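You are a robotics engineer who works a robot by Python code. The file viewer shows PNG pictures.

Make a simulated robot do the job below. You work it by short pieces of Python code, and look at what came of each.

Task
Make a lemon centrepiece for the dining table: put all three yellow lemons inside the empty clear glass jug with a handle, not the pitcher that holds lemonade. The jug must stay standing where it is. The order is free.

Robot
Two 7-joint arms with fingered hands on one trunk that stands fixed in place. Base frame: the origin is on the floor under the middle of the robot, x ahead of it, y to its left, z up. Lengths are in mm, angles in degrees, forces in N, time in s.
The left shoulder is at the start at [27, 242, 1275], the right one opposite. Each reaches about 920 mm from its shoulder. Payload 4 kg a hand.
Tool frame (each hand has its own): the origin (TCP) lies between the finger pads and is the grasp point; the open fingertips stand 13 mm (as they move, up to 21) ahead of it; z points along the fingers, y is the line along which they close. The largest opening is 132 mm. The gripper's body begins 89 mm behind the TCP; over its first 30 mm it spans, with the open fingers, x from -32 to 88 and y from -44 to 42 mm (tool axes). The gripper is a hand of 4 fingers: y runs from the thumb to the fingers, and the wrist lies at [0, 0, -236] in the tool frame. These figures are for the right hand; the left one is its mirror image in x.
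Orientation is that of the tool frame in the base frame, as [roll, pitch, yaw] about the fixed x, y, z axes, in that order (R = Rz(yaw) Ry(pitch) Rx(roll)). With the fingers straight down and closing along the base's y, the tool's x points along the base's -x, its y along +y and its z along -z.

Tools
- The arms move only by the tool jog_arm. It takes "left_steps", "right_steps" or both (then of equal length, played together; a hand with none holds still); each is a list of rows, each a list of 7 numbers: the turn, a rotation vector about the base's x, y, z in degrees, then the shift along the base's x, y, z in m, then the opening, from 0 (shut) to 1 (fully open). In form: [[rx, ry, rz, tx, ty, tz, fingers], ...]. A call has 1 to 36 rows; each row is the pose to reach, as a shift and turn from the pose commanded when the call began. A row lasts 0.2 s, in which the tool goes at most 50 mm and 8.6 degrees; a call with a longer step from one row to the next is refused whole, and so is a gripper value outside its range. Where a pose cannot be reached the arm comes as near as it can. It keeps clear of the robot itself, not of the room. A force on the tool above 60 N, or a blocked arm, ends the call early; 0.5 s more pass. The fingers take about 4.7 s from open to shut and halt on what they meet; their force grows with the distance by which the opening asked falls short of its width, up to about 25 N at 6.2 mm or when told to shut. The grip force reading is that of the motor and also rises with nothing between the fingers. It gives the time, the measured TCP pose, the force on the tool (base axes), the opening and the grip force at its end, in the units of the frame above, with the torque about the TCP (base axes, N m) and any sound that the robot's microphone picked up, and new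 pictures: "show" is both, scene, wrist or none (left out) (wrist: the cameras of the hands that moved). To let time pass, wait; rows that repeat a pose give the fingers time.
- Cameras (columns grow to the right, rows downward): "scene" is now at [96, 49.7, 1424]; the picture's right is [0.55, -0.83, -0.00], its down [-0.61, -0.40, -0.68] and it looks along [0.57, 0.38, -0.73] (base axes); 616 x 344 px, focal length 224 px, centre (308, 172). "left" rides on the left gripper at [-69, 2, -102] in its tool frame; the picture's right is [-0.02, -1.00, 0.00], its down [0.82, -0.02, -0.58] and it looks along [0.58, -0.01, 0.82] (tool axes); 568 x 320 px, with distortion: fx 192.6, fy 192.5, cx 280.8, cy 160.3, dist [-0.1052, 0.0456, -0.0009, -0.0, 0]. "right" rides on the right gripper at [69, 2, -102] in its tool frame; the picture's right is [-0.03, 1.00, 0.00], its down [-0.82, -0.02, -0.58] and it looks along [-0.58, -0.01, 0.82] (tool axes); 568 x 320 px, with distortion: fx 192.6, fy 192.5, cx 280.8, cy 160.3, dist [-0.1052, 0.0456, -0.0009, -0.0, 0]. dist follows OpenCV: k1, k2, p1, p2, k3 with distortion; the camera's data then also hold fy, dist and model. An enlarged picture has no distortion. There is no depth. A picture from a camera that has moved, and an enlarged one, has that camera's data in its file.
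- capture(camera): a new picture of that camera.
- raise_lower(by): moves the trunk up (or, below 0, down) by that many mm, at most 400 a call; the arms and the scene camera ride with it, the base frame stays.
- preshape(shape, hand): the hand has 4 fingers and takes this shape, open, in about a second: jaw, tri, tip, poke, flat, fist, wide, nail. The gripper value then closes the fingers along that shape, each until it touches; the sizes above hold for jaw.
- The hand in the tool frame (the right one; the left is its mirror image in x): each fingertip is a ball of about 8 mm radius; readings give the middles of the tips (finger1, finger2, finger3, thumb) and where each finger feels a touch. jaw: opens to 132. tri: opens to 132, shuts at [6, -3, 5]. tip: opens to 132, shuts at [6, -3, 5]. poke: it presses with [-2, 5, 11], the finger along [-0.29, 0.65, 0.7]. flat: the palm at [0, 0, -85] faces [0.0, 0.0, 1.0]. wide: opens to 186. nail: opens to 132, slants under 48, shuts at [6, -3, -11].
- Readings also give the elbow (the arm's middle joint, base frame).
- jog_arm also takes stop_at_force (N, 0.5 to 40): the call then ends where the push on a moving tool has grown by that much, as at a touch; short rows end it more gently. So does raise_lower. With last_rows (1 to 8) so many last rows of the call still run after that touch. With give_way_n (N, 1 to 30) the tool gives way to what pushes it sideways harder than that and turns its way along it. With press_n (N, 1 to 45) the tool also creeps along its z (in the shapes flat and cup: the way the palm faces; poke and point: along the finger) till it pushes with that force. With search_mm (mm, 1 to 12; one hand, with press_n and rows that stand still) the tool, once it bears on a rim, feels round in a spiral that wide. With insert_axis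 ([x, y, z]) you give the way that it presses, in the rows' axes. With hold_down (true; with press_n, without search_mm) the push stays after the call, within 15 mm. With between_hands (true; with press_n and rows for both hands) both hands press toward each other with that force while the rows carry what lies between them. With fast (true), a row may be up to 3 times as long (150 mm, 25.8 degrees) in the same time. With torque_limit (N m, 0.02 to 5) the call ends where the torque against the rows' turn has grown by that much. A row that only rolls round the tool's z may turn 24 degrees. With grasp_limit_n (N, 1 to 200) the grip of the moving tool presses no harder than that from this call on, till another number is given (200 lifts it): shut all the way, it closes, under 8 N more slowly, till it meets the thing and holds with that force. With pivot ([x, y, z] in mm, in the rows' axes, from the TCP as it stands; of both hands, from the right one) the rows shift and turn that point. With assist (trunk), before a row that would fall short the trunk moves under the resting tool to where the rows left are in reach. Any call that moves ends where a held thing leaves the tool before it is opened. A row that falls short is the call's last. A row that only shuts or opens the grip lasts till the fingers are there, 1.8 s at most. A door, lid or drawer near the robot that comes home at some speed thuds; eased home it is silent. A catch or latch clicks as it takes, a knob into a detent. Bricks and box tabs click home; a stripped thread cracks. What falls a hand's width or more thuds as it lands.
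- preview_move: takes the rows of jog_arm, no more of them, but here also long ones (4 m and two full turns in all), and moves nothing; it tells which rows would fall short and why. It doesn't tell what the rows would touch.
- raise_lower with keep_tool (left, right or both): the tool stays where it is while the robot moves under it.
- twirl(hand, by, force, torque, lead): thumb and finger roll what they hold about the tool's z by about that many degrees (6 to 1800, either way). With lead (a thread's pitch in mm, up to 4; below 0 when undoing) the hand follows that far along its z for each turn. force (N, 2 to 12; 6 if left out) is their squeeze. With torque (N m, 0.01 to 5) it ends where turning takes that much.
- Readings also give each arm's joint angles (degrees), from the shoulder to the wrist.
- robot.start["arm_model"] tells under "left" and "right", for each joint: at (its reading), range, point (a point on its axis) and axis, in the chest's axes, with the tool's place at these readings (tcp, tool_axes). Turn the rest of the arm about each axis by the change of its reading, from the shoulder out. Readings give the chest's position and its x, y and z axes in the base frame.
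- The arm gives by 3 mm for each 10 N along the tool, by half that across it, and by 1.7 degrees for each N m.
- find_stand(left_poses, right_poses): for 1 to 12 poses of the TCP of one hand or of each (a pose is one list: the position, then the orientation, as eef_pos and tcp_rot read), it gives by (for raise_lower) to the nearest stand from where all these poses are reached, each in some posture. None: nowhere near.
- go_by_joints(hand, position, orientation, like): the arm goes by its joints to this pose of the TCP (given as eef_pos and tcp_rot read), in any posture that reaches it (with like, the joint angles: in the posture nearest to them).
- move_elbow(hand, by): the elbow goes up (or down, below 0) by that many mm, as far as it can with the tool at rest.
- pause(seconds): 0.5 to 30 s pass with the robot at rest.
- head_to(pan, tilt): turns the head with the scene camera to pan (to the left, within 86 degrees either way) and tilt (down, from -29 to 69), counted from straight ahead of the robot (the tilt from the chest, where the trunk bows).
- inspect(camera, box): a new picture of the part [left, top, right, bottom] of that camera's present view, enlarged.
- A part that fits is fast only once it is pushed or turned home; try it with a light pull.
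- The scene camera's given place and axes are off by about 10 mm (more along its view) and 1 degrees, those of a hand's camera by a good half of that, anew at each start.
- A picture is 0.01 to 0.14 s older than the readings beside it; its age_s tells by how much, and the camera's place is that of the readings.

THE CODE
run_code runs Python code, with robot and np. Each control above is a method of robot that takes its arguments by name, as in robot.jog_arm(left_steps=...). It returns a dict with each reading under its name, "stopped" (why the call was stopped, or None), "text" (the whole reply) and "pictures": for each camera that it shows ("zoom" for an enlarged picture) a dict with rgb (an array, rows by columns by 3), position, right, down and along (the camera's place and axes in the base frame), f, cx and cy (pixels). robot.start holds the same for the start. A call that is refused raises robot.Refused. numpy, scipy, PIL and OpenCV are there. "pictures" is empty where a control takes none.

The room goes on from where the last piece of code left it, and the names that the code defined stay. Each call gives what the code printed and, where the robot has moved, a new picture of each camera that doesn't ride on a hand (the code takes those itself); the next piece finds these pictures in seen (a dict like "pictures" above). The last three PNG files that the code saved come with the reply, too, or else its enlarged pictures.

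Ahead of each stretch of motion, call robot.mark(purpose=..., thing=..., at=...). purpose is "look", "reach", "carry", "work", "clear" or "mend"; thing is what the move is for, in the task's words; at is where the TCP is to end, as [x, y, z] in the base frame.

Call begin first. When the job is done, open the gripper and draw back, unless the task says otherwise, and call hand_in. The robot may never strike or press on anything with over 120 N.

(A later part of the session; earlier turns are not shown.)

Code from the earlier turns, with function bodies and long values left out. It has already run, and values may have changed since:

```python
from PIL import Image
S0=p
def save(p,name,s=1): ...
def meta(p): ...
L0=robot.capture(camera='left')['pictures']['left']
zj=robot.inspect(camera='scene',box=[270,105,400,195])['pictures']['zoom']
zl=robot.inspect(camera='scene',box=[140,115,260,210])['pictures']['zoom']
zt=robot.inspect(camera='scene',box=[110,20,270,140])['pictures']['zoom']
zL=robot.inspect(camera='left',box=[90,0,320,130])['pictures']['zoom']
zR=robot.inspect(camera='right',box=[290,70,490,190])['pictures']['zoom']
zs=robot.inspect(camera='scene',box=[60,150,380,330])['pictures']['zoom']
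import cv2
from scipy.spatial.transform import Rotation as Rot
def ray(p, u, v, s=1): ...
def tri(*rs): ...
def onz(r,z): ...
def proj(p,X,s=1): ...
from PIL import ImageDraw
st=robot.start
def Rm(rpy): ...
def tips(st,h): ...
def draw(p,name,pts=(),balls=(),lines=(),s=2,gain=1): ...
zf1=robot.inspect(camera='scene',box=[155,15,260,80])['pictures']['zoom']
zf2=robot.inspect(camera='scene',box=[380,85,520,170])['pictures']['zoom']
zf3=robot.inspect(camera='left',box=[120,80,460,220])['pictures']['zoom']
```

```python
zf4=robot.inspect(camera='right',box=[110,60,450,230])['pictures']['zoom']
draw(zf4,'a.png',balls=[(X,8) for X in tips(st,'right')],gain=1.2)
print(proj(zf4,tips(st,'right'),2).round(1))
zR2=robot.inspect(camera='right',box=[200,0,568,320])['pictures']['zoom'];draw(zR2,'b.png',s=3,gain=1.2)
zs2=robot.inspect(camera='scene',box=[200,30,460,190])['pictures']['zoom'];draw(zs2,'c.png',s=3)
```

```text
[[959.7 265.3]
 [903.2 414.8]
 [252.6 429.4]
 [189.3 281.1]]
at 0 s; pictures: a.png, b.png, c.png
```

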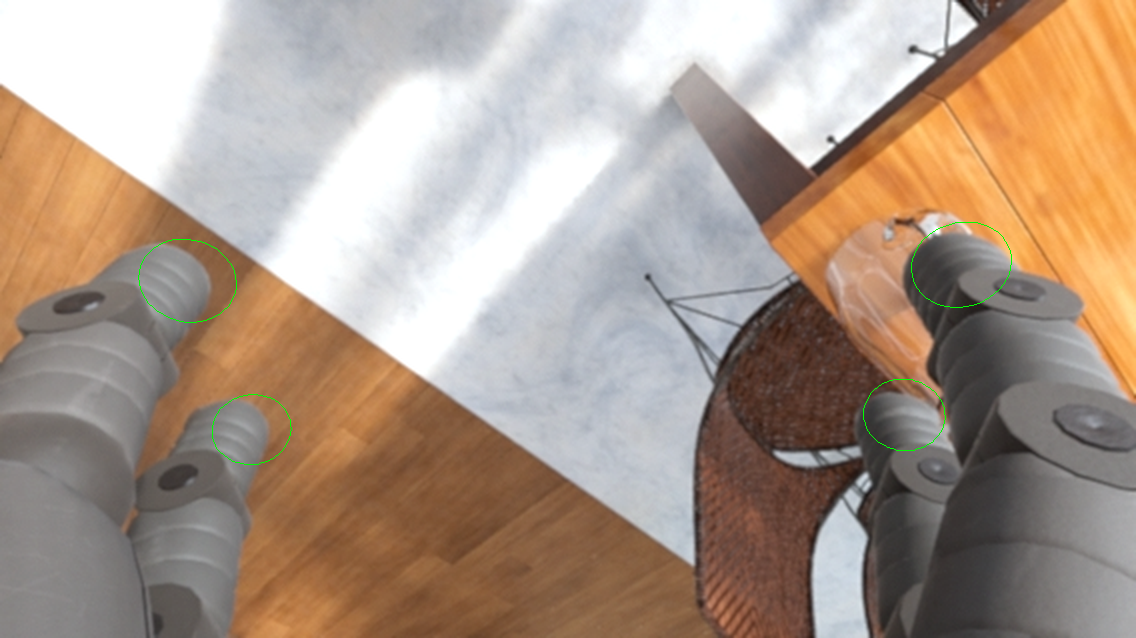

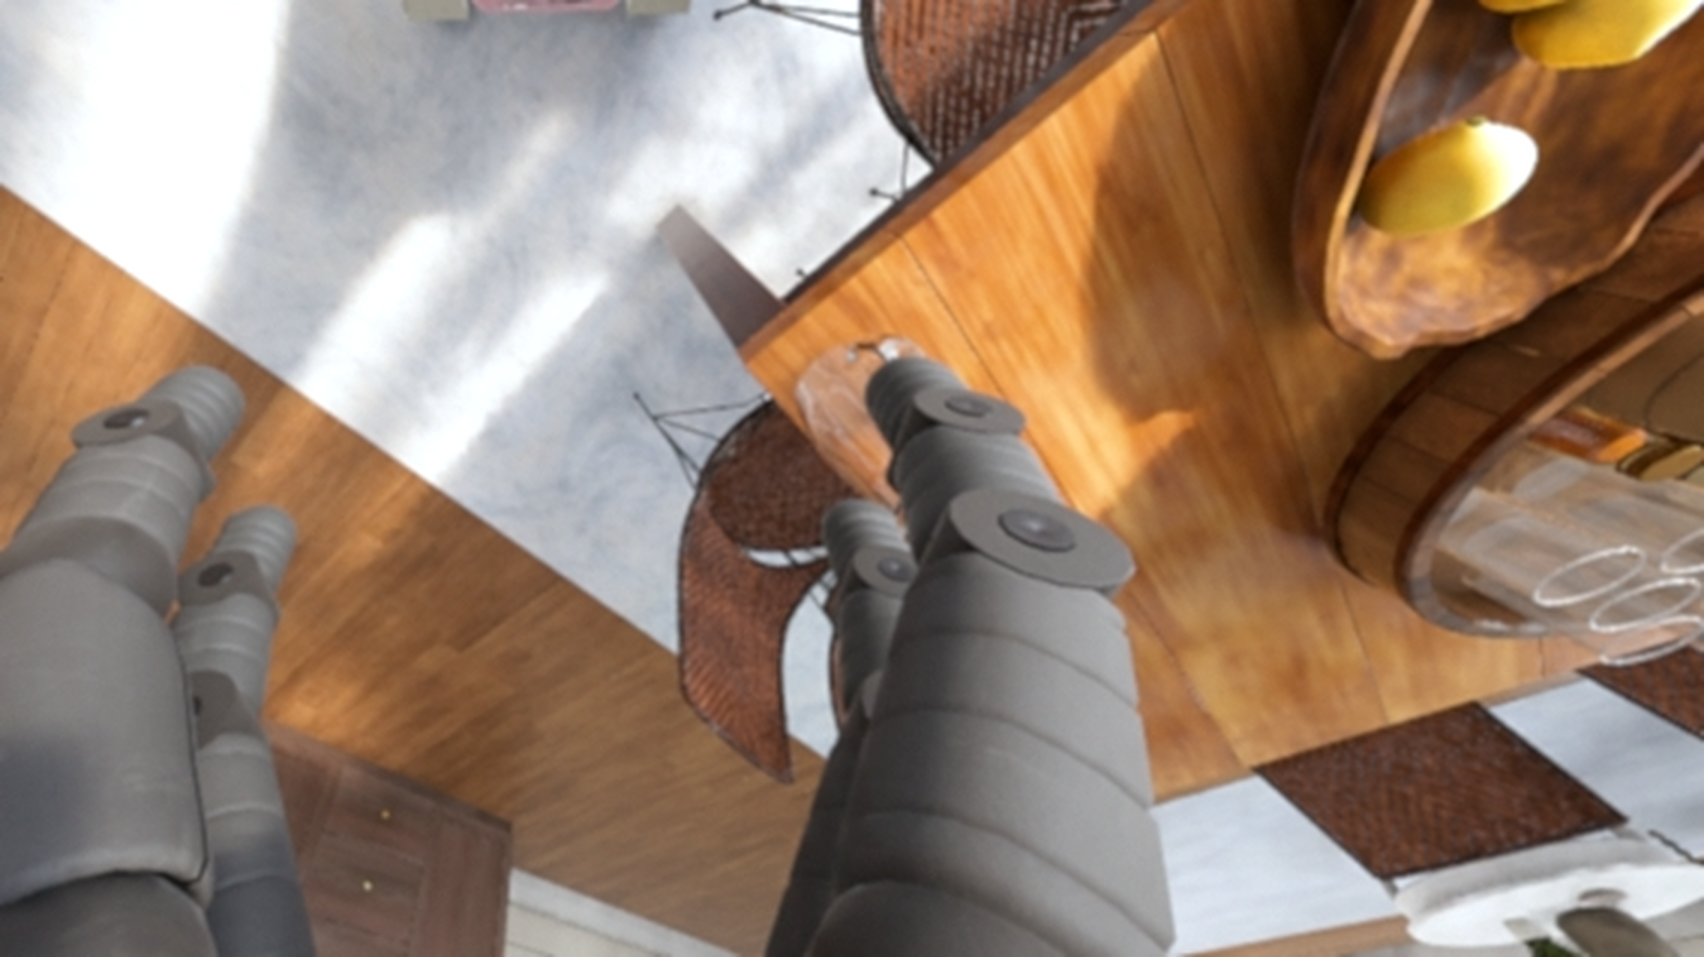

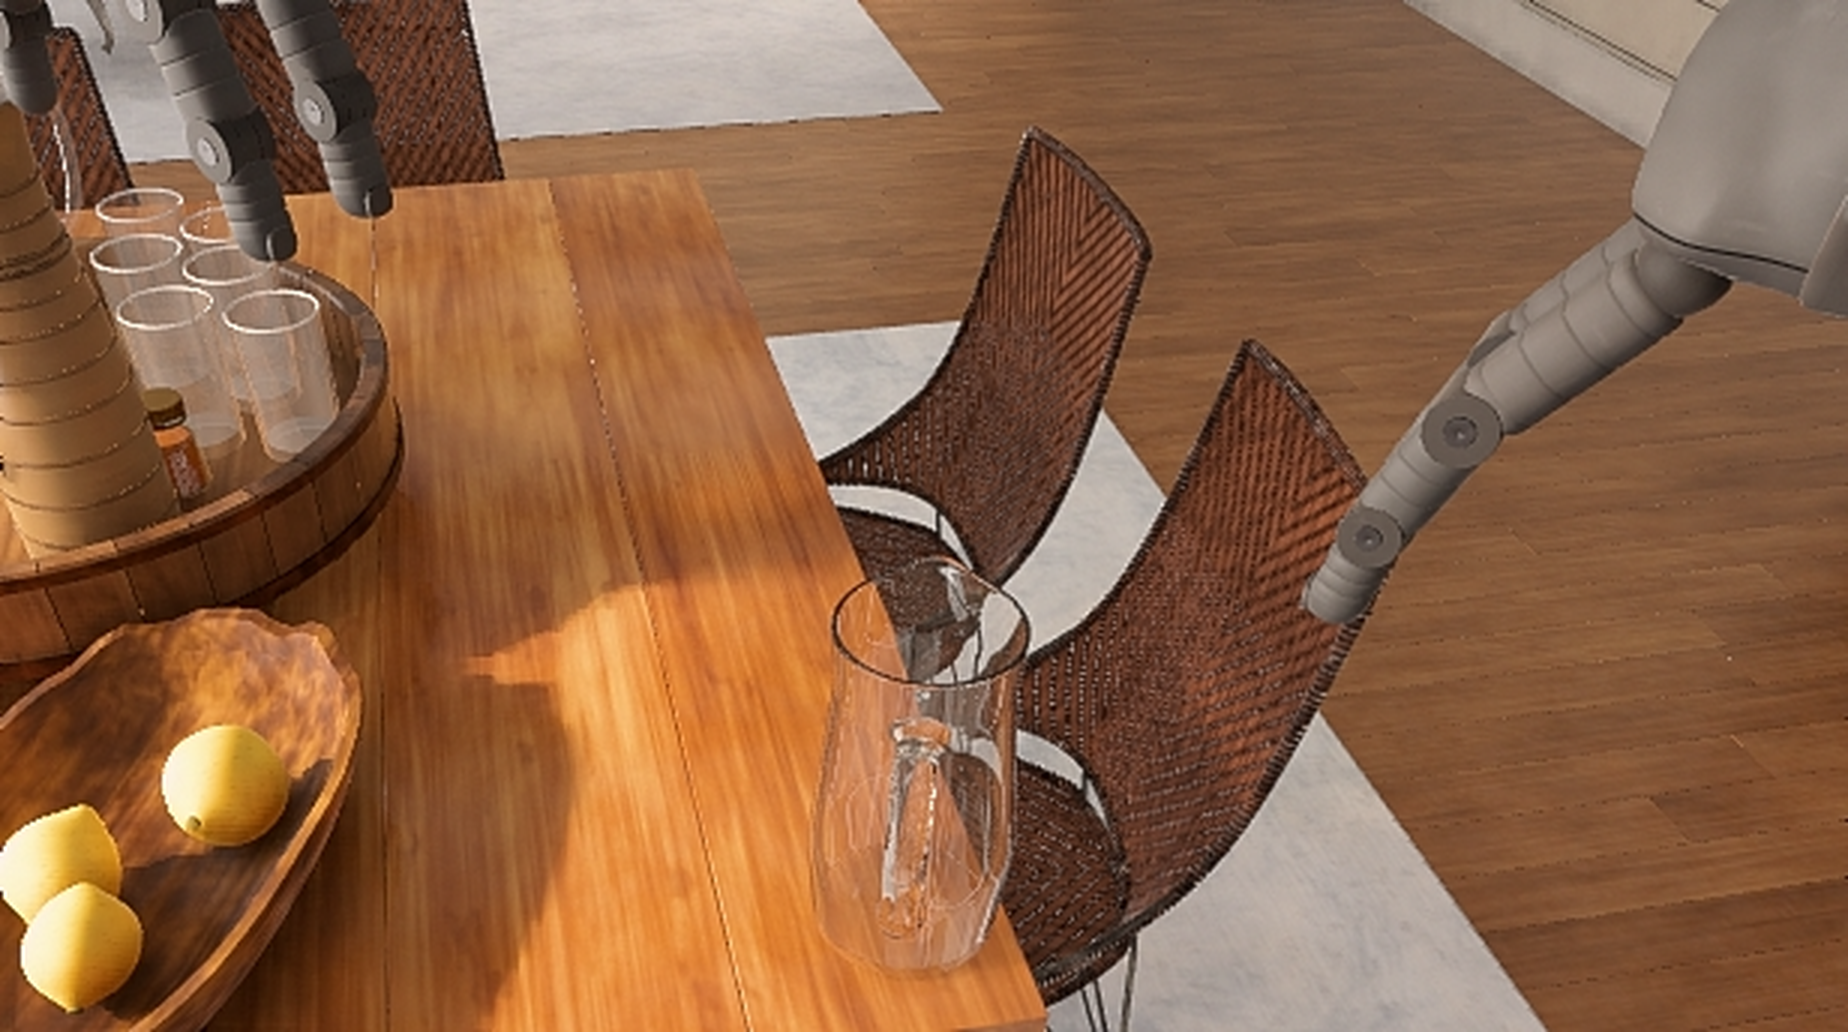

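```python
from scipy.optimize import least_squares
def corr(p,c):
    A=np.array([p['right'],p['down'],p['along']]).T
    u,_,vt=np.linalg.svd(A);A=u@vt
    B=A@Rot.from_rotvec(np.radians(c[3:6])).as_matrix()
    q=dict(p);q['position']=np.array(p['position'])+A@c[:3];q['right'],q['down'],q['along']=B.T
    return q
tl=tips(st,'left');tr=tips(st,'right')
known=[] # cam,pic,u,v,s,X,sigma(mm)
for X,uv in zip(tl,[(450,305),(287,358),(832,540),(990,468)]): known.append(('s',zf1,*uv,2,X,1.0))
for X,uv in zip(tr[[0,3,2]],[(163,299),(975,570),(990,455)]): known.append(('s',zf2,*uv,2,X,1.0))
for X,uv in zip(tl,[(181,211),(230,361),(872,377),(938,230)]): known.append(('l',zf3,*uv,2,X,0.8))
for X,uv in zip(tr,[(953,275),(897,426),(228,435),(162,285)]): known.append(('r',zf4,*uv,2,X,0.8))
obs={
'corner':[('s',zj,723,630,2),('r',zR,305,275,2)],
'seam1':[('s',zj,379,683,2),('r',zR,583,47,2)],
'seam2':[('s',zl,958,640,2),('l',zL,942,325,2),('r',zR2,1156,30,3)],
'seam2far':[('s',zt,931,226,2),('r',zR2,1390,724,3)],
'legR':[('s',zs,1042,443,2),('r',zR,145,32,2)],
'legL':[('s',zs,1005,449,2),('r',zf4,695,63,2)],
'foot1':[('s',zs,1160,266,2),('r',zR,110,329,2)],
'foot2':[('s',zs,910,291,2),('r',zR,403,109,2)],
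'foot3':[('s',zs,865,617,2),('r',zR2,718,15,3)],
'chairtop':[('s',zs2,1250,342,3),('r',zR2,790,781,3)],
'chairc':[('s',zs,775,376,2),('l',zf3,586,0,2)],
'stemA':[('s',zl,738,309,2),('l',zL,561,208,2),('r',zR2,1476,121,3)],
'Cstem':[('s',zl,603,520,2),('l',zL,679,442,2)],
'Ctip':[('s',zl,615,378,2),('l',zL,573,354,2)],
'A':[('s',zl,773,265,2),('l',zL,510,105,2),('r',zR2,1446,178,3)],
'B':[('s',zl,586,358,2),('l',zL,516,336,2)],
'C':[('s',zl,612,446,2),('l',zL,625,395,2)],
}
del obs['chairc']
table=['corner','seam1','seam2','seam2far'];floor={'legR':5,'legL':5,'foot1':14,'foot2':14,'foot3':14}
def BA(verbose=True):
    names=list(obs)
    X0=np.concatenate([tri(*[ray(*o[1:]) for o in obs[n]])[0] for n in names])
    def un(x): return {'s':x[0:6],'l':x[6:12],'r':x[12:18]},x[18],dict(zip(names,x[19:].reshape(-1,3)))
    def res(x,lab=False):
        C,zt_,P=un(x);r=[];L=[]
        r+=list(C['s']/[7,7,10,.7,.7,.7])+list(C['l']/[4,4,5,.45,.45,.45])+list(C['r']/[4,4,5,.45,.45,.45])
        for c,p,u,v,s,X,sg in known:
            o,d=ray(corr(p,C[c]),u,v,s);e=np.cross(X-o,d)/sg;r+=list(e);L.append(('tip',c,round(np.linalg.norm(e),1)))
        for n in names:
            for c,p,u,v,s in obs[n]:
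                o,d=ray(corr(p,C[c]),u,v,s);D=np.linalg.norm(P[n]-o)
                sg=np.hypot(0.0015*D,0.5)*(2 if n in 'ABC' else 1)
                e=np.cross(P[n]-o,d)/sg;r+=list(e);L.append((n,c,round(np.linalg.norm(e),1)))
        for n in table: r.append((P[n][2]-zt_)/1.)
        for n,z in floor.items(): r.append((P[n][2]-z)/8.)
        return L if lab else np.array(r)
    sol=least_squares(res,np.concatenate([np.zeros(18),[770],X0]),loss='soft_l1',f_scale=2,x_scale='jac')
    C,zt_,P=un(sol.x)
    if verbose:
        sd=np.sqrt(np.diag(np.linalg.inv(sol.jac.T@sol.jac)))
        for i,k in enumerate(C): print(k,C[k].round(2),sd[6*i:6*i+6].round(2))
        print('table',zt_,sd[18])
        for i,n in enumerate(P): print(n,P[n].round(1),sd[19+3*i:22+3*i].round(1))
        print([(a,b,float(c)) for a,b,c in res(sol.x,True)])
    return C,zt_,P
CC,ZT,PP=BA()
```

```text
s [ 0.08 -3.12 11.94  0.22  0.17 -0.49] [1.9  1.87 1.03 0.26 0.19 0.12]
l [-1.71  5.54 -1.7   0.14 -0.5  -0.23] [1.06 0.81 0.78 0.29 0.31 0.21]
r [ 4.27 -0.54  2.95  0.56 -0.33 -0.72] [0.7  0.72 0.73 0.27 0.17 0.13]
table 775.4161290173487 2.9148644625160367
corner [627.4 216.4 775.4] [2.9 1.5 3. ]
seam1 [507.5 335.5 775.4] [2.5 1.8 3. ]
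seam2 [365.7 477.4 775.3] [2.3 2.  2.9]
seam2far [1286.4 1397.2  775.5] [12.  14.3  3.1]
legR [6.330e+02 2.191e+02 3.000e-01] [6.4 3.5 7.9]
legL [585.2 262.7   7.3] [6.2 3.4 7.4]
foot1 [1032.2  195.4   14.7] [8.4 4.2 7.6]
foot2 [729.1 552.8  13.8] [6.8 4.8 7.4]
foot3 [274.9 304.9  12.2] [5.8 3.1 7.2]
chairtop [1329.5  387.3  850.3] [35.4 12.  17. ]
stemA [423.7 668.8 845.4] [2.4 2.9 3.3]
Cstem [304.4 633.9 819.9] [2.3 2.9 3.6]
Ctip [356.2 676.8 847.2] [2.3 3.1 3.6]
A [462.2 687.1 838.8] [2.9 4.1 4.9]
B [362.2 710.4 837. ] [2.8 4.6 6. ]
C [332.7 657.7 831.2] [2.7 3.9 5.5]
[('tip', 's', 0.2), ('tip', 's', 0.2), ('tip', 's', 0.4), ('tip', 's', 0.7), ('tip', 's', 0.8), ('tip', 's', 0.2), ('tip', 's', 0.4), ('tip', 'l', 0.4), ('tip', 'l', 0.3), ('tip', 'l', 0.2), ('tip', 'l', 0.3), ('tip', 'r', 0.2), ('tip', 'r', 0.8), ('tip', 'r', 0.5), ('tip', 'r', 0.6), ('corner', 's', 0.3), ('corner', 'r', 0.2), ('seam1', 's', 0.4), ('seam1', 'r', 0.3), ('seam2', 's', 0.5), ('seam2', 'l', 0.4), ('seam2', 'r', 0.3), ('seam2far', 's', 0.6), ('seam2far', 'r', 0.5), ('legR', 's', 1.1), ('legR', 'r', 0.9), ('legL', 's', 0.5), ('legL', 'r', 0.4), ('foot1', 's', 0.3), ('foot1', 'r', 0.3), ('foot2', 's', 0.1), ('foot2', 'r', 0.1), ('foot3', 's', 0.3), ('foot3', 'r', 0.3), ('chairtop', 's', 1.1), ('chairtop', 'r', 0.8), ('stemA', 's', 0.2), ('stemA', 'l', 0.8), ('stemA', 'r', 1.1), ('Cstem', 's', 0.4), ('Cstem', 'l', 0.3), ('Ctip', 's', 0.4), ('Ctip', 'l', 0.3), ('A', 's', 0.5), ('A', 'l', 0.7), ('A', 'r', 0.6), ('B', 's', 0.6), ('B', 'l', 0.4), ('C', 's', 0.2), ('C', 'l', 0.1)]
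at 0 s; pictures: none, as the robot has not moved
```

```python
def circ(c,r,n=60):
    t=np.linspace(0,2*np.pi,n);return np.array(c,float)+r*np.stack([np.cos(t),np.sin(t),0*t],1)
def fitc(P):
    P=np.array(P)[:,:2];A=np.c_[2*P,np.ones(len(P))];s=np.linalg.lstsq(A,(P**2).sum(1),rcond=None)[0]
    r=np.sqrt(s[2]+s[0]**2+s[1]**2);return s[:2].round(1),round(r,1),round((np.linalg.norm(P-s[:2],axis=1)-r).std(),2)
zjc=corr(zj,CC['s'])
rimS=[(472,170),(480,197),(510,221),(550,235),(590,240),(630,236),(670,222),(695,202),(702,178),(695,150),(670,128),(485,137),(510,117)]
baseS=[(458,535),(480,560),(520,580),(560,586),(600,580),(640,558),(660,525),(520,430),(480,445),(458,480)]
for z in (775,780,785): print(z,fitc([onz(ray(zjc,*q,2),z) for q in baseS]))
for z in range(960,1030,10): print(z,fitc([onz(ray(zjc,*q,2),z) for q in rimS]))
zj2=robot.inspect(camera='scene',box=[280,108,383,165])['pictures']['zoom'];draw(zj2,'a.png',s=3)
zj3=robot.inspect(camera='scene',box=[280,135,383,192])['pictures']['zoom'];draw(zj3,'b.png',s=3)
```

```text
775 (array([654.8, 326.6]), np.float64(55.4), np.float64(1.16))
780 (array([650.5, 324.5]), np.float64(55.0), np.float64(1.16))
785 (array([646.3, 322.4]), np.float64(54.6), np.float64(1.14))
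960 (array([683.5, 342.1]), np.float64(51.9), np.float64(0.63))
970 (array([670.9, 335.8]), np.float64(50.8), np.float64(0.64))
980 (array([658.2, 329.6]), np.float64(49.7), np.float64(0.61))
990 (array([645.6, 323.3]), np.float64(48.5), np.float64(0.59))
1000 (array([632.9, 317.1]), np.float64(47.4), np.float64(0.6))
1010 (array([620.3, 310.8]), np.float64(46.3), np.float64(0.56))
1020 (array([607.6, 304.5]), np.float64(45.1), np.float64(0.55))
at 0 s; pictures: a.png, b.png
```

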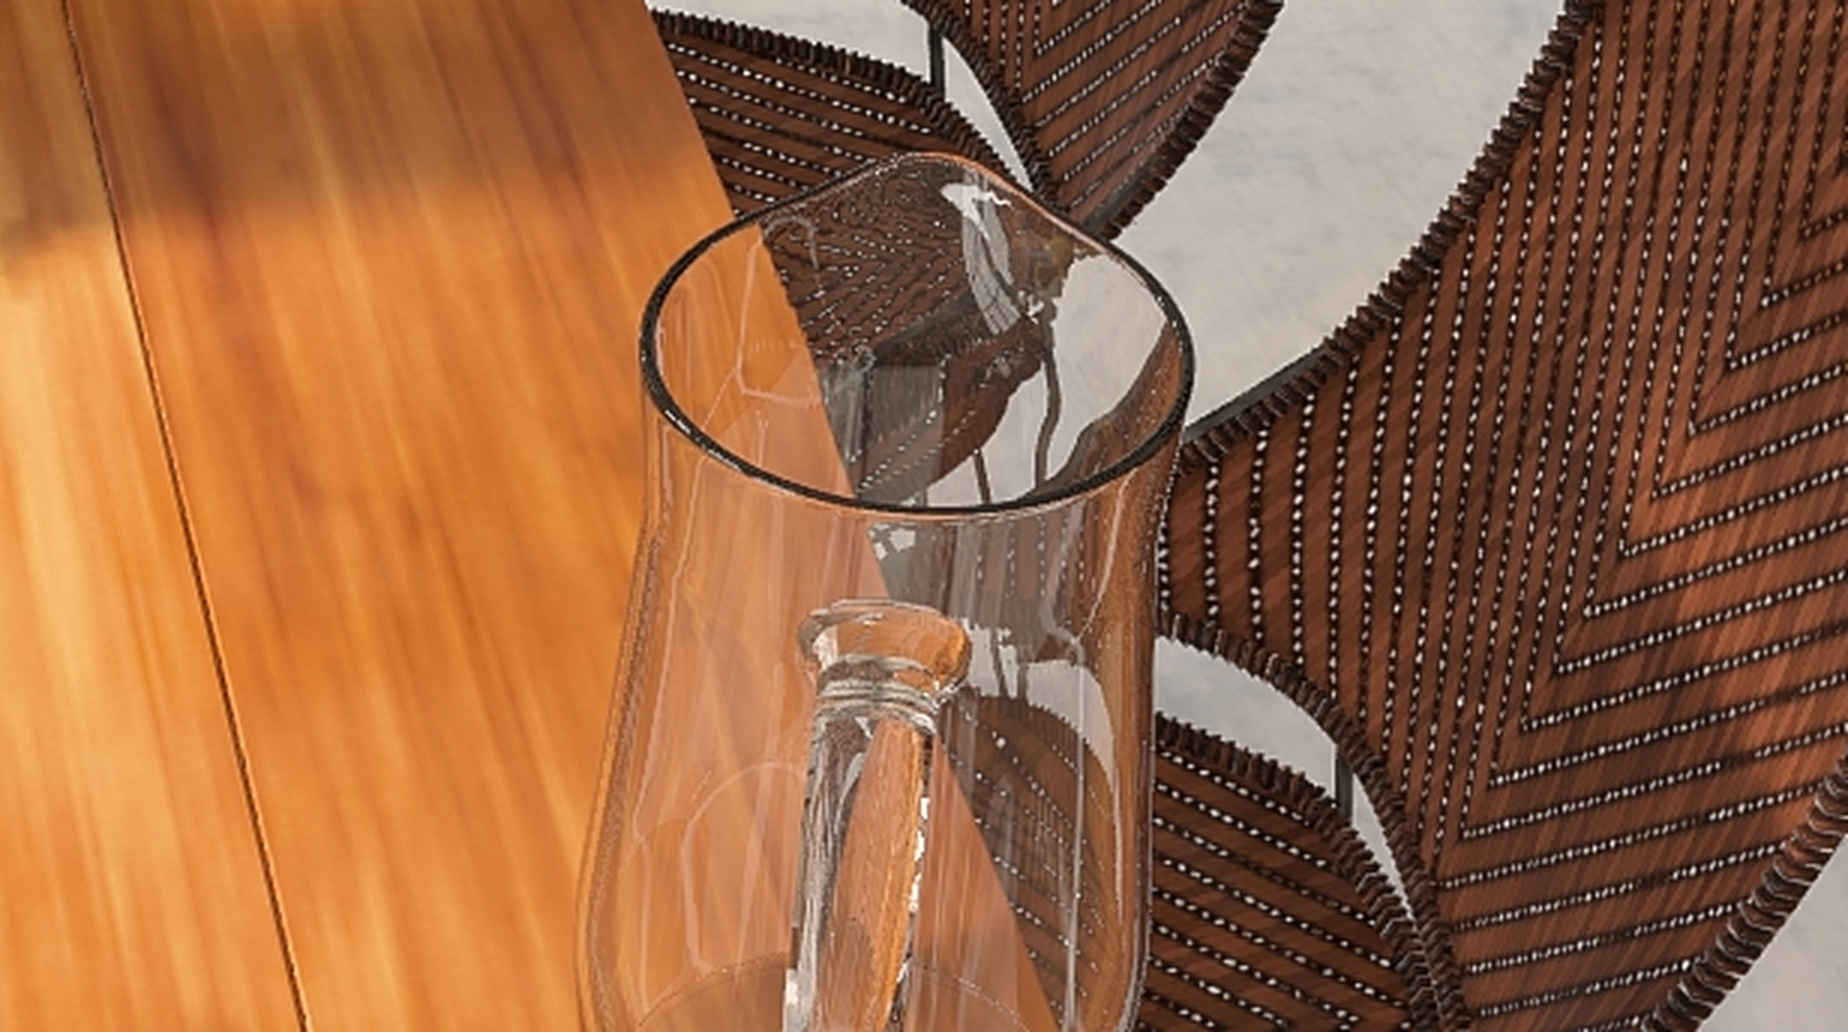

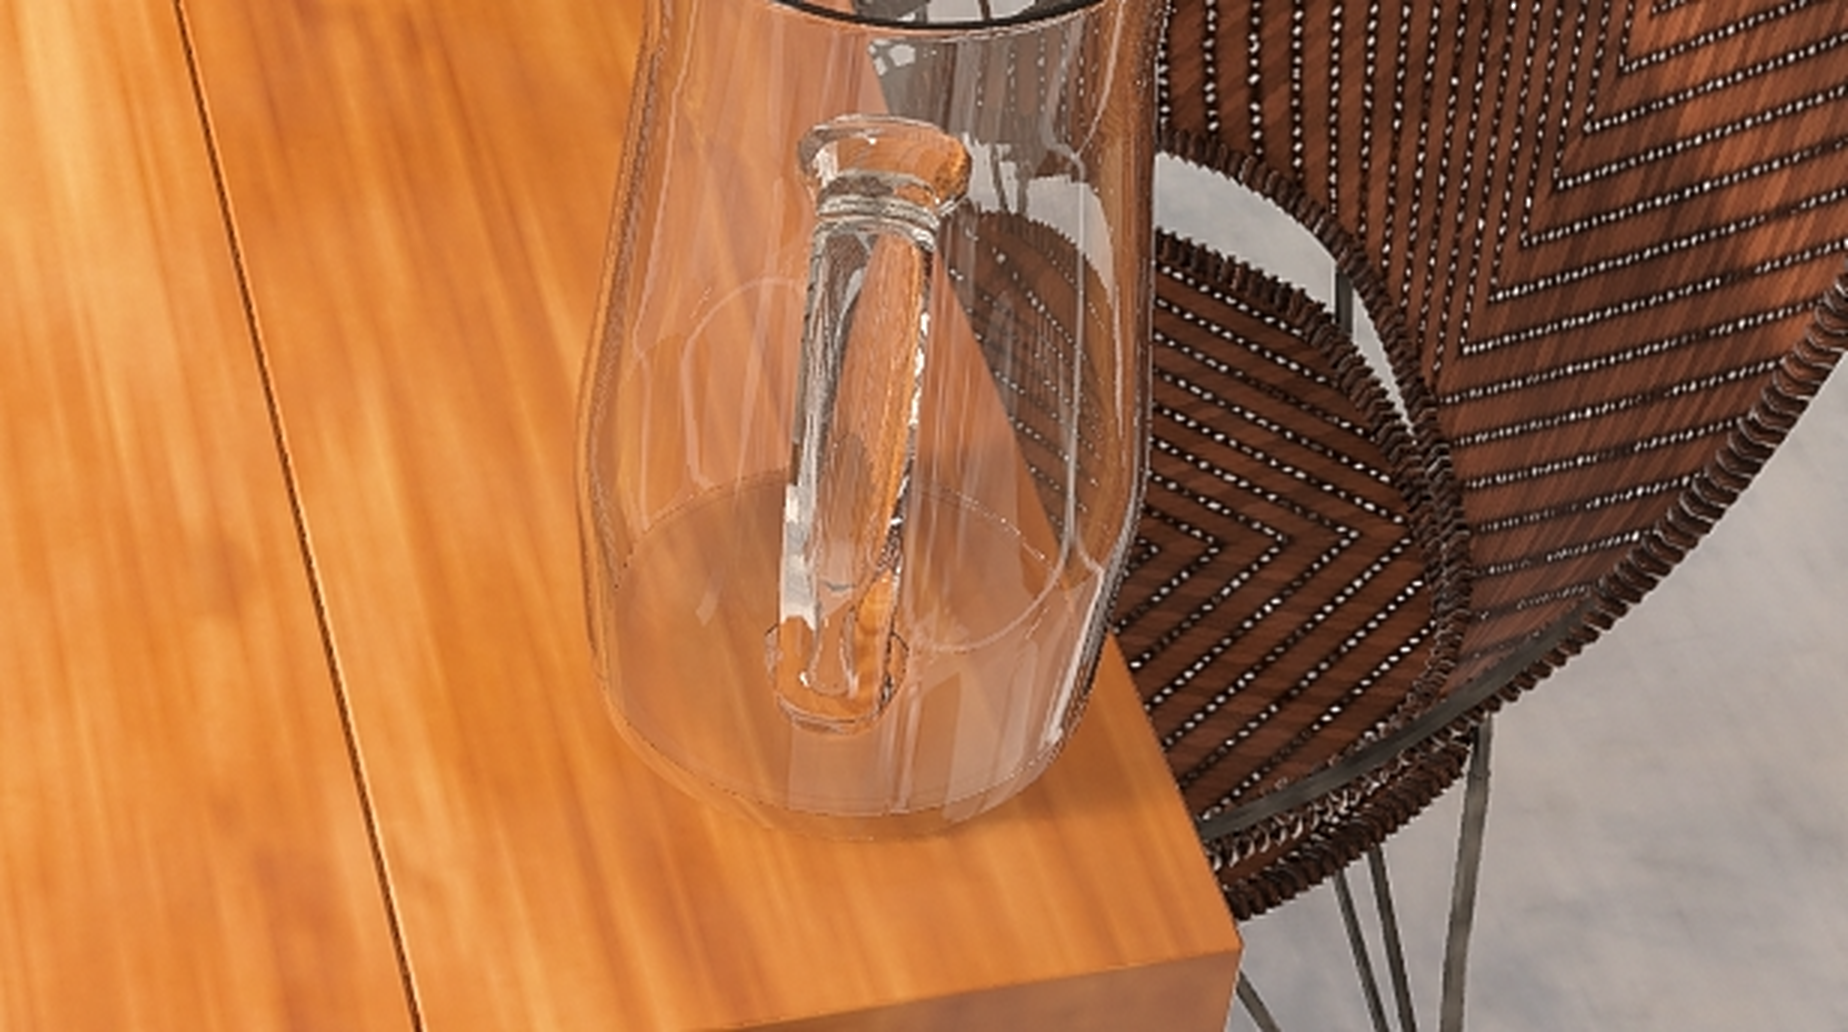

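```python
zl2=robot.inspect(camera='scene',box=[158,134,262,192])['pictures']['zoom']
zL2=robot.inspect(camera='left',box=[130,0,300,100])['pictures']['zoom']
zR3=robot.inspect(camera='right',box=[500,20,568,120])['pictures']['zoom']
zl2c=corr(zl2,CC['s']);zL2c=corr(zL2,CC['l']);zR3c=corr(zR3,CC['r'])
for p,n in((zl2c,'a.png'),(zL2c,'b.png'),(zR3c,'c.png')):
    draw(p,n,balls=[(PP['A'],34),(PP['B'],29),(PP['C'],28)],pts=[PP['stemA'],PP['Cstem'],PP['Ctip']])
```

```text
at 0 s; pictures: a.png, b.png, c.png
```

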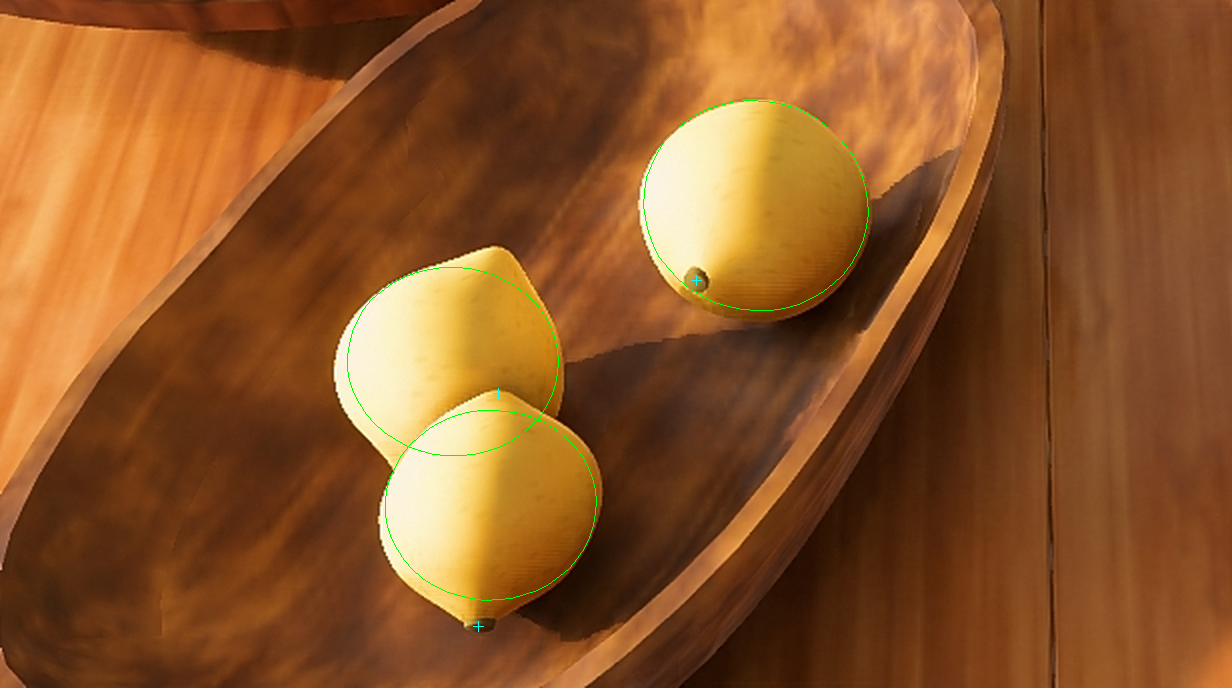

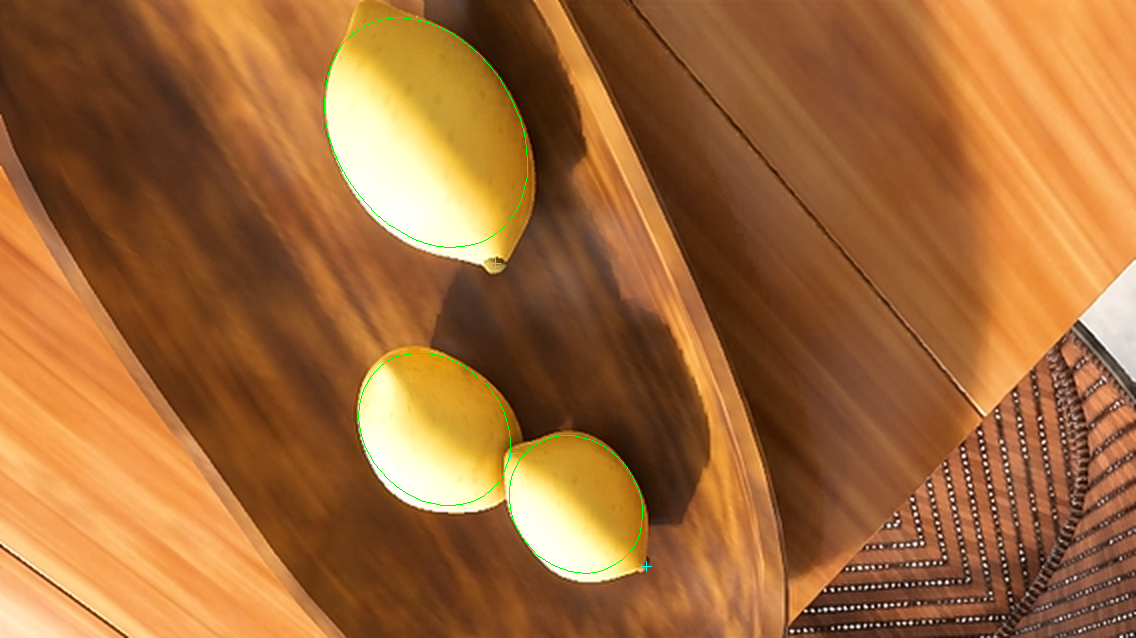

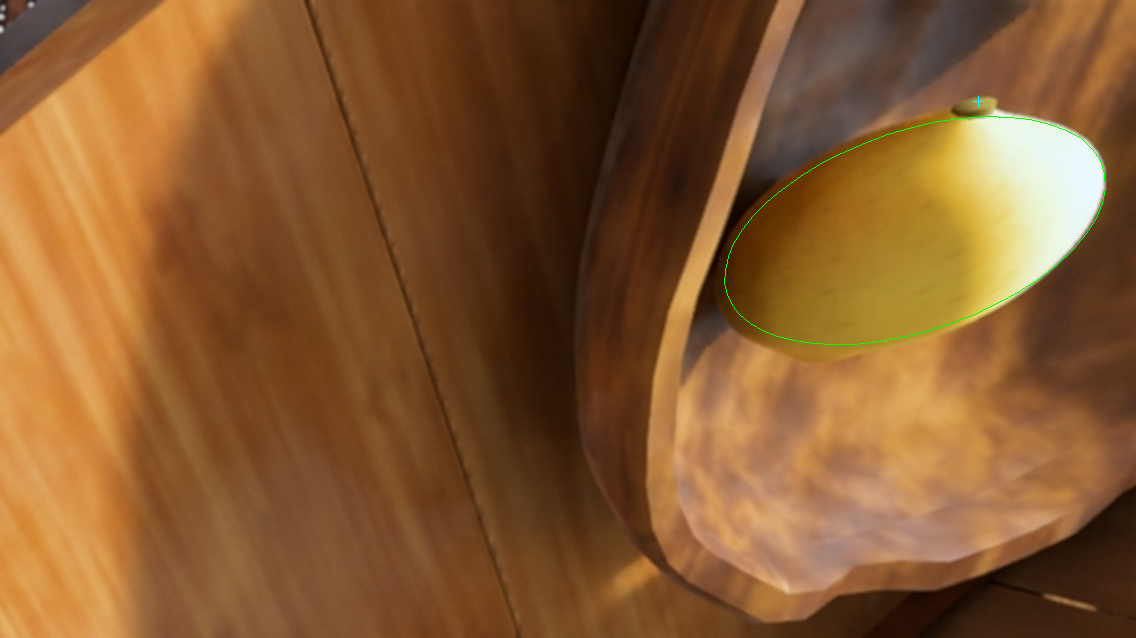

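```python
zlc=corr(zl,CC['s']);zLc=corr(zL,CC['l']);ztc=corr(zt,CC['s']);L0c=corr(L0,CC['l']);S0c=corr(S0,CC['s'])
rimb_s=[(905,150),(903,215),(870,295),(820,370),(750,460),(690,525),(620,572),(540,597),(470,604),(380,590),(325,560),(310,510),(330,440),(385,355),(450,282),(530,195),(610,133)]
rimb_l=[(592,0),(640,100),(690,210),(735,310),(760,390),(767,470),(750,540),(705,585),(640,604),(570,598),(500,558),(420,465),(330,340),(250,225),(185,110),(133,0)]
from scipy.spatial import cKDTree
def dens(P): 
    P=np.array(P);return np.concatenate([np.linspace(a,b,30) for a,b in zip(P[:-1],P[1:])])
for q in rimb_l:
    best=[]
    for z in range(820,900,2):
        T=cKDTree(dens([onz(ray(zlc,*w,2),z) for w in rimb_s]));X=onz(ray(zLc,*q,2),z);best.append((T.query(X)[0].round(1),tuple(X)))
    print(q,np.array(min(best)[1]),min(best)[0])
def ortho(p,z,xr=(200,800),yr=(450,1050),k=1.3):
    xs=np.arange(xr[1],xr[0],-1/k);ys=np.arange(yr[1],yr[0],-1/k)
    X,Y=np.meshgrid(xs,ys,indexing='ij');P=np.stack([X,Y,X*0+z],-1).reshape(-1,3)
    uv=proj(p,P).reshape(X.shape+(2,)).astype(np.float32)-0.5
    im=cv2.remap(np.array(p['rgb']).astype(np.uint8),uv[...,0],uv[...,1],cv2.INTER_CUBIC)
    for x in range(int(np.ceil(xr[0]/100)*100),xr[1],100):
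        r=int((xr[1]-x)*k);cv2.line(im,(0,r),(im.shape[1],r),(0,255,255),1);cv2.putText(im,str(x),(0,r-2),0,.5,(0,255,255))
    for y in range(int(np.ceil(yr[0]/100)*100),yr[1],100):
        c=int((yr[1]-y)*k);cv2.line(im,(c,0),(c,im.shape[0]),(0,255,255),1);cv2.putText(im,str(y),(c,14),0,.5,(0,255,255))
    return im
Image.fromarray(np.hstack([ortho(zlc,860),ortho(L0c,860)])).save('a.png')
```

```text
Traceback (most recent call last):
  File "code10", line 11, in <module>
    T=cKDTree(dens([onz(ray(zlc,*w,2),z) for w in rimb_s]));X=onz(ray(zLc,*q,2),z);best.append((T.query(X)[0].round(1),tuple(X)))
                                                                                                ^^^^^^^^^^^^^^^^^^^
AttributeError: 'float' object has no attribute 'round'
at 0 s; pictures: none, as the robot has not moved
```

```python
for q in rimb_l:
    best=[]
    for z in range(820,900,2):
        T=cKDTree(dens([onz(ray(zlc,*w,2),z) for w in rimb_s]));X=onz(ray(zLc,*q,2),z);best.append((round(T.query(X)[0],1),tuple(X)))
    print(q,np.array(min(best)[1]),min(best)[0])
def ortho(p,z,xr=(200,800),yr=(450,1050),k=1.3):
    xs=np.arange(xr[1],xr[0],-1/k);ys=np.arange(yr[1],yr[0],-1/k)
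    X,Y=np.meshgrid(xs,ys,indexing='ij');P=np.stack([X,Y,X*0+z],-1).reshape(-1,3)
    uv=proj(p,P).reshape(X.shape+(2,)).astype(np.float32)-0.5
    im=cv2.remap(np.array(p['rgb']).astype(np.uint8),uv[...,0],uv[...,1],cv2.INTER_CUBIC)
    for x in range(int(np.ceil(xr[0]/100)*100),xr[1],100):
        r=int((xr[1]-x)*k);cv2.line(im,(0,r),(im.shape[1],r),(0,255,255),1);cv2.putText(im,str(x),(0,r-2),0,.5,(0,255,255))
    for y in range(int(np.ceil(yr[0]/100)*100),yr[1],100):
        c=int((yr[1]-y)*k);cv2.line(im,(c,0),(c,im.shape[0]),(0,255,255),1);cv2.putText(im,str(y),(c,14),0,.5,(0,255,255))
    return im
Image.fromarray(np.hstack([ortho(zlc,860),ortho(L0c,860)])).save('a.png')
print('vase base',onz(ray(ztc,680,520,2),810))
for z in (1050,1100,1150): print('vase top',onz(ray(ztc,545,150,2),z))
print('chair',tri(ray(corr(zs,CC['s']),775,378,2),ray(corr(zf3,CC['l']),748,210,2)))
```

```text
(592, 0) [501.  634.9 854. ] 0.9
(640, 100) [466.9 623.6 840. ] 0.4
(690, 210) [423.4 605.4 842. ] 0.9
(735, 310) [380.5 585.5 852. ] 0.6
(760, 390) [341.4 576.5 850. ] 0.6
(767, 470) [297.1 577.2 846. ] 0.7
(750, 540) [255.6 590.8 848. ] 0.8
(705, 585) [227.6 620.8 852. ] 0.2
(640, 604) [213.7 663.4 852. ] 0.4
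(570, 598) [221.1 702.3 862. ] 0.4
(500, 558) [237.7 749.1 842. ] 5.7
(420, 465) [296.5 775.4 852. ] 0.7
(330, 340) [360.5 804.3 850. ] 0.7
(250, 225) [412.2 824.9 850. ] 0.5
(185, 110) [457.9 838.8 846. ] 0.6
(133, 0) [498.3 852.1 834. ] 11.4
vase base [ 628.8 1035.6  810. ]
vase top [ 719.1 1193.  1050. ]
vase top [ 635.5 1038.2 1100. ]
vase top [ 551.9  883.3 1150. ]
chair (array([249. , 290.7, 858.5]), [0.1, 0.1])
at 0 s; pictures: a.png
```

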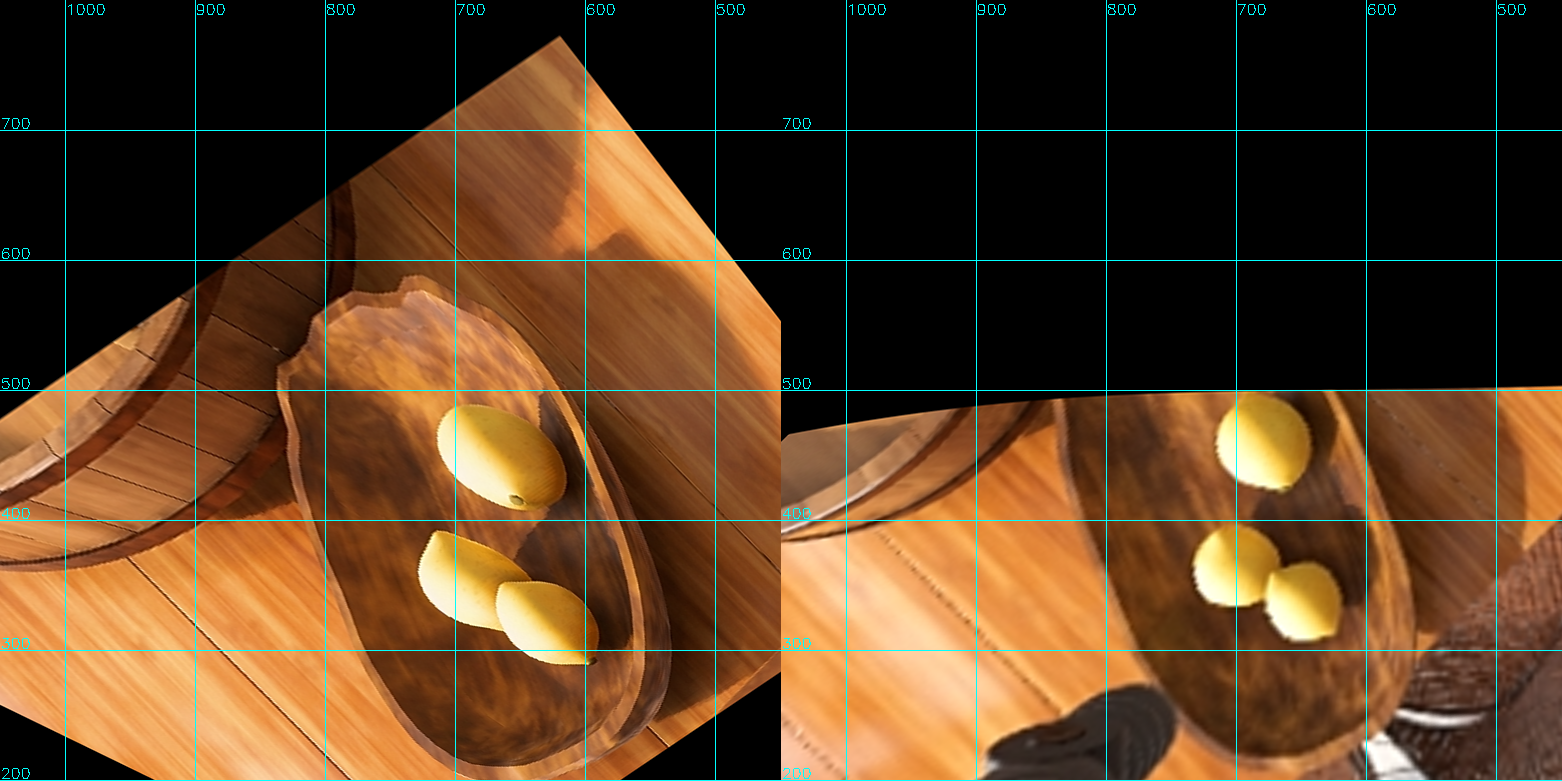

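```python
from scipy.spatial.transform import Slerp
from scipy.interpolate import PchipInterpolator
RD=np.diag([-1.,1,-1])
def ori(yaw,fwd=0,roll=0): return Rot.from_euler('z',yaw,degrees=True).as_matrix()@Rot.from_euler('x',roll,degrees=True).as_matrix()@Rot.from_euler('y',-fwd,degrees=True).as_matrix()@RD
def rpy(R): return Rot.from_matrix(R).as_euler('xyz',degrees=True)
cmd={'p':np.array(st['left_eef_pos']),'R':Rm(st['left_tcp_rot']),'g':1.0}
def plan(wps,v=42,w=7.5,acc=3,nmin=2,start=None):
    # wps: list of (p,R,g); smooth path, eased in and out
    c=start or cmd
    P=np.array([c['p']]+[np.array(q[0],float) for q in wps]);G=np.array([c['g']]+[q[2] for q in wps])
    V=np.array([np.zeros(3)]+[Rot.from_matrix(q[1]@c['R'].T).as_rotvec(degrees=True) for q in wps])
    d=np.maximum(np.maximum(np.linalg.norm(np.diff(P,axis=0),axis=1)/v,np.linalg.norm(np.diff(V,axis=0),axis=1)/w),1e-3)
    s=np.r_[0,np.cumsum(d)];F=PchipInterpolator(s,np.c_[V,P,G])
    ss=np.linspace(0,s[-1],800);Q=F(ss);dq=np.diff(Q,axis=0)
    a=np.r_[0,np.cumsum(np.maximum(np.linalg.norm(dq[:,3:6],axis=1)/v,np.linalg.norm(dq[:,:3],axis=1)/w)+1e-9)]
    n=nmin
    while True:
        sp=np.minimum(1,np.minimum(np.arange(1,n+1)-.3,np.arange(n,0,-1)-.3)/acc)
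        if sp.sum()>=a[-1]: break
        n+=1
    Q=F(np.interp(np.cumsum(sp)/sp.sum()*a[-1],a,ss))
    return [[*map(float,q[:3]),*map(float,(q[3:6]-c['p'])/1000),float(np.clip(q[6],0,1))] for q in Q]
def rep(r):
    print({k:r.get(k) for k in r if k.startswith('left_') or k in('stopped','clock') or 'sound' in k or k=='chest position'})
def go(wps,show='none',v=42,w=7.5,acc=3,nmin=2,**kw):
    global last
    rows=plan(wps,v,w,acc,nmin)
    r=robot.jog_arm(left_steps=rows,show=show,**kw);last=r
    if r['stopped']: cmd.update(p=np.array(r['left_eef_pos']),R=Rm(r['left_tcp_rot']),g=wps[-1][2])
    else: cmd.update(p=np.array(wps[-1][0],float),R=wps[-1][1],g=wps[-1][2])
    print(len(rows),'rows');print(r['text']);return r
A=np.array([461.5,686.5,838.]);RA=ori(25,30,-8)
JUG=np.array([653.,327,984])
poses=[[*A,*rpy(RA)],[*(JUG+[0,0,22]),*rpy(ori(25))],[*(JUG+[0,0,100]),*rpy(ori(25))],[*PP['C'],*rpy(ori(50))],[*PP['B'],*rpy(ori(0))]]
print(robot.find_stand(left_poses=[list(map(float,p)) for p in poses])['text'])
pre=A-RA[:,2]*100
rows=plan([(A-RA[:,2]*190+[10,-35,0],RA,.62),(pre,RA,.58)])
print(pre,np.round(rows,3))
print(robot.preview_move(left_steps=rows)['text'])
rows=plan([(pre,RA,.58),(A,RA,.58),(A+[0,0,120],RA,.58),(JUG+[0,0,100],ori(25),.58),(JUG+[0,0,22],ori(25),.58)],v=48,acc=1)
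print(len(rows),robot.preview_move(left_steps=rows)['text'])
```

```text
by: -100.0
[411.09090089 676.29258274 923.75973041] [[-4.7000e-02 -1.2690e+00  1.0770e+00 -1.0000e-03  4.0000e-03 -6.0000e-03
   9.8700e-01]
 [-1.6200e-01 -4.3520e+00  3.6920e+00 -2.0000e-03  1.4000e-02 -2.2000e-02
   9.5500e-01]
 [-3.4300e-01 -9.2490e+00  7.8450e+00 -3.0000e-03  3.1000e-02 -4.8000e-02
   9.0400e-01]
 [-5.4500e-01 -1.4689e+01  1.2460e+01 -5.0000e-03  5.0000e-02 -7.9000e-02
   8.4600e-01]
 [-7.3900e-01 -1.9894e+01  1.6874e+01 -6.0000e-03  7.1000e-02 -1.1300e-01
   7.9000e-01]
 [-9.0200e-01 -2.4296e+01  2.0608e+01 -7.0000e-03  9.2000e-02 -1.4700e-01
   7.3900e-01]
 [-1.0300e+00 -2.7740e+01  2.3530e+01 -7.0000e-03  1.1300e-01 -1.8100e-01
   6.9500e-01]
 [-1.1170e+00 -3.0078e+01  2.5513e+01 -7.0000e-03  1.3400e-01 -2.1500e-01
   6.5700e-01]
 [-1.1570e+00 -3.1160e+01  2.6430e+01 -7.0000e-03  1.5400e-01 -2.5000e-01
   6.2700e-01]
 [-1.1590e+00 -3.1216e+01  2.6478e+01 -2.0000e-03  1.7400e-01 -2.8400e-01
   6.0400e-01]
 [-1.1590e+00 -3.1216e+01  2.6478e+01  1.3000e-02  1.9000e-01 -3.1200e-01
   5.8900e-01]
 [-1.1590e+00 -3.1216e+01  2.6478e+01  2.4000e-02  2.0000e-01 -3.2900e-01
   5.8200e-01]
 [-1.1590e+00 -3.1216e+01  2.6478e+01  2.8000e-02  2.0400e-01 -3.3600e-01
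   5.8000e-01]]
every row is in reach
left fingertips at the last pose, as now bent (base frame): [[395.0, 752.0, 918.0], [368.0, 736.0, 900.0], [430.0, 604.0, 920.0], [457.0, 619.0, 938.0]]
25 every row is in reach
left fingertips at the last pose, as now bent (base frame): [[637.0, 403.0, 1000.0], [604.0, 387.0, 1000.0], [667.0, 253.0, 1000.0], [699.0, 268.0, 1000.0]]
at 0 s; pictures: scene
```

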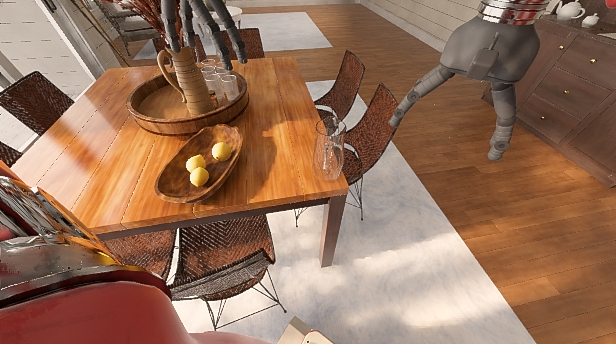

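```python
for p in poses: print(np.round(p),robot.find_stand(left_poses=[list(map(float,p))])['text'])
for X,R in((PP['C'],ori(50)),(PP['B'],ori(0)),(PP['B'],ori(0,10)),(PP['C'],ori(50,10))):
    print(robot.preview_move(left_steps=plan([(X-R[:,2]*120,R,.6),(X-[0,0,5],R,.6)]))['text'])
```

```text
[ 462.  686.  838. -171.   30. -150.] by: -100.0
[ 653.  327. 1006.  180.    0. -155.] by: -100.0
[ 653.  327. 1084.  180.    0. -155.] by: 0.0
[ 333.  658.  831. -180.    0. -130.] by: -100.0
[362. 710. 837. 180.   0. 180.] by: -200.0
every row is in reach
left fingertips at the last pose, as now bent (base frame): [[286.0, 720.0, 821.0], [263.0, 692.0, 821.0], [377.0, 597.0, 821.0], [400.0, 625.0, 821.0]]
every row is in reach
left fingertips at the last pose, as now bent (base frame): [[379.0, 785.0, 826.0], [343.0, 785.0, 826.0], [343.0, 637.0, 826.0], [379.0, 637.0, 826.0]]
every row is in reach
left fingertips at the last pose, as now bent (base frame): [[380.0, 785.0, 830.0], [344.0, 785.0, 823.0], [344.0, 637.0, 823.0], [380.0, 637.0, 830.0]]
every row is in reach
left fingertips at the last pose, as now bent (base frame): [[287.0, 720.0, 824.0], [264.0, 693.0, 818.0], [377.0, 598.0, 818.0], [400.0, 625.0, 824.0]]
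at 0 s; pictures: scene
```

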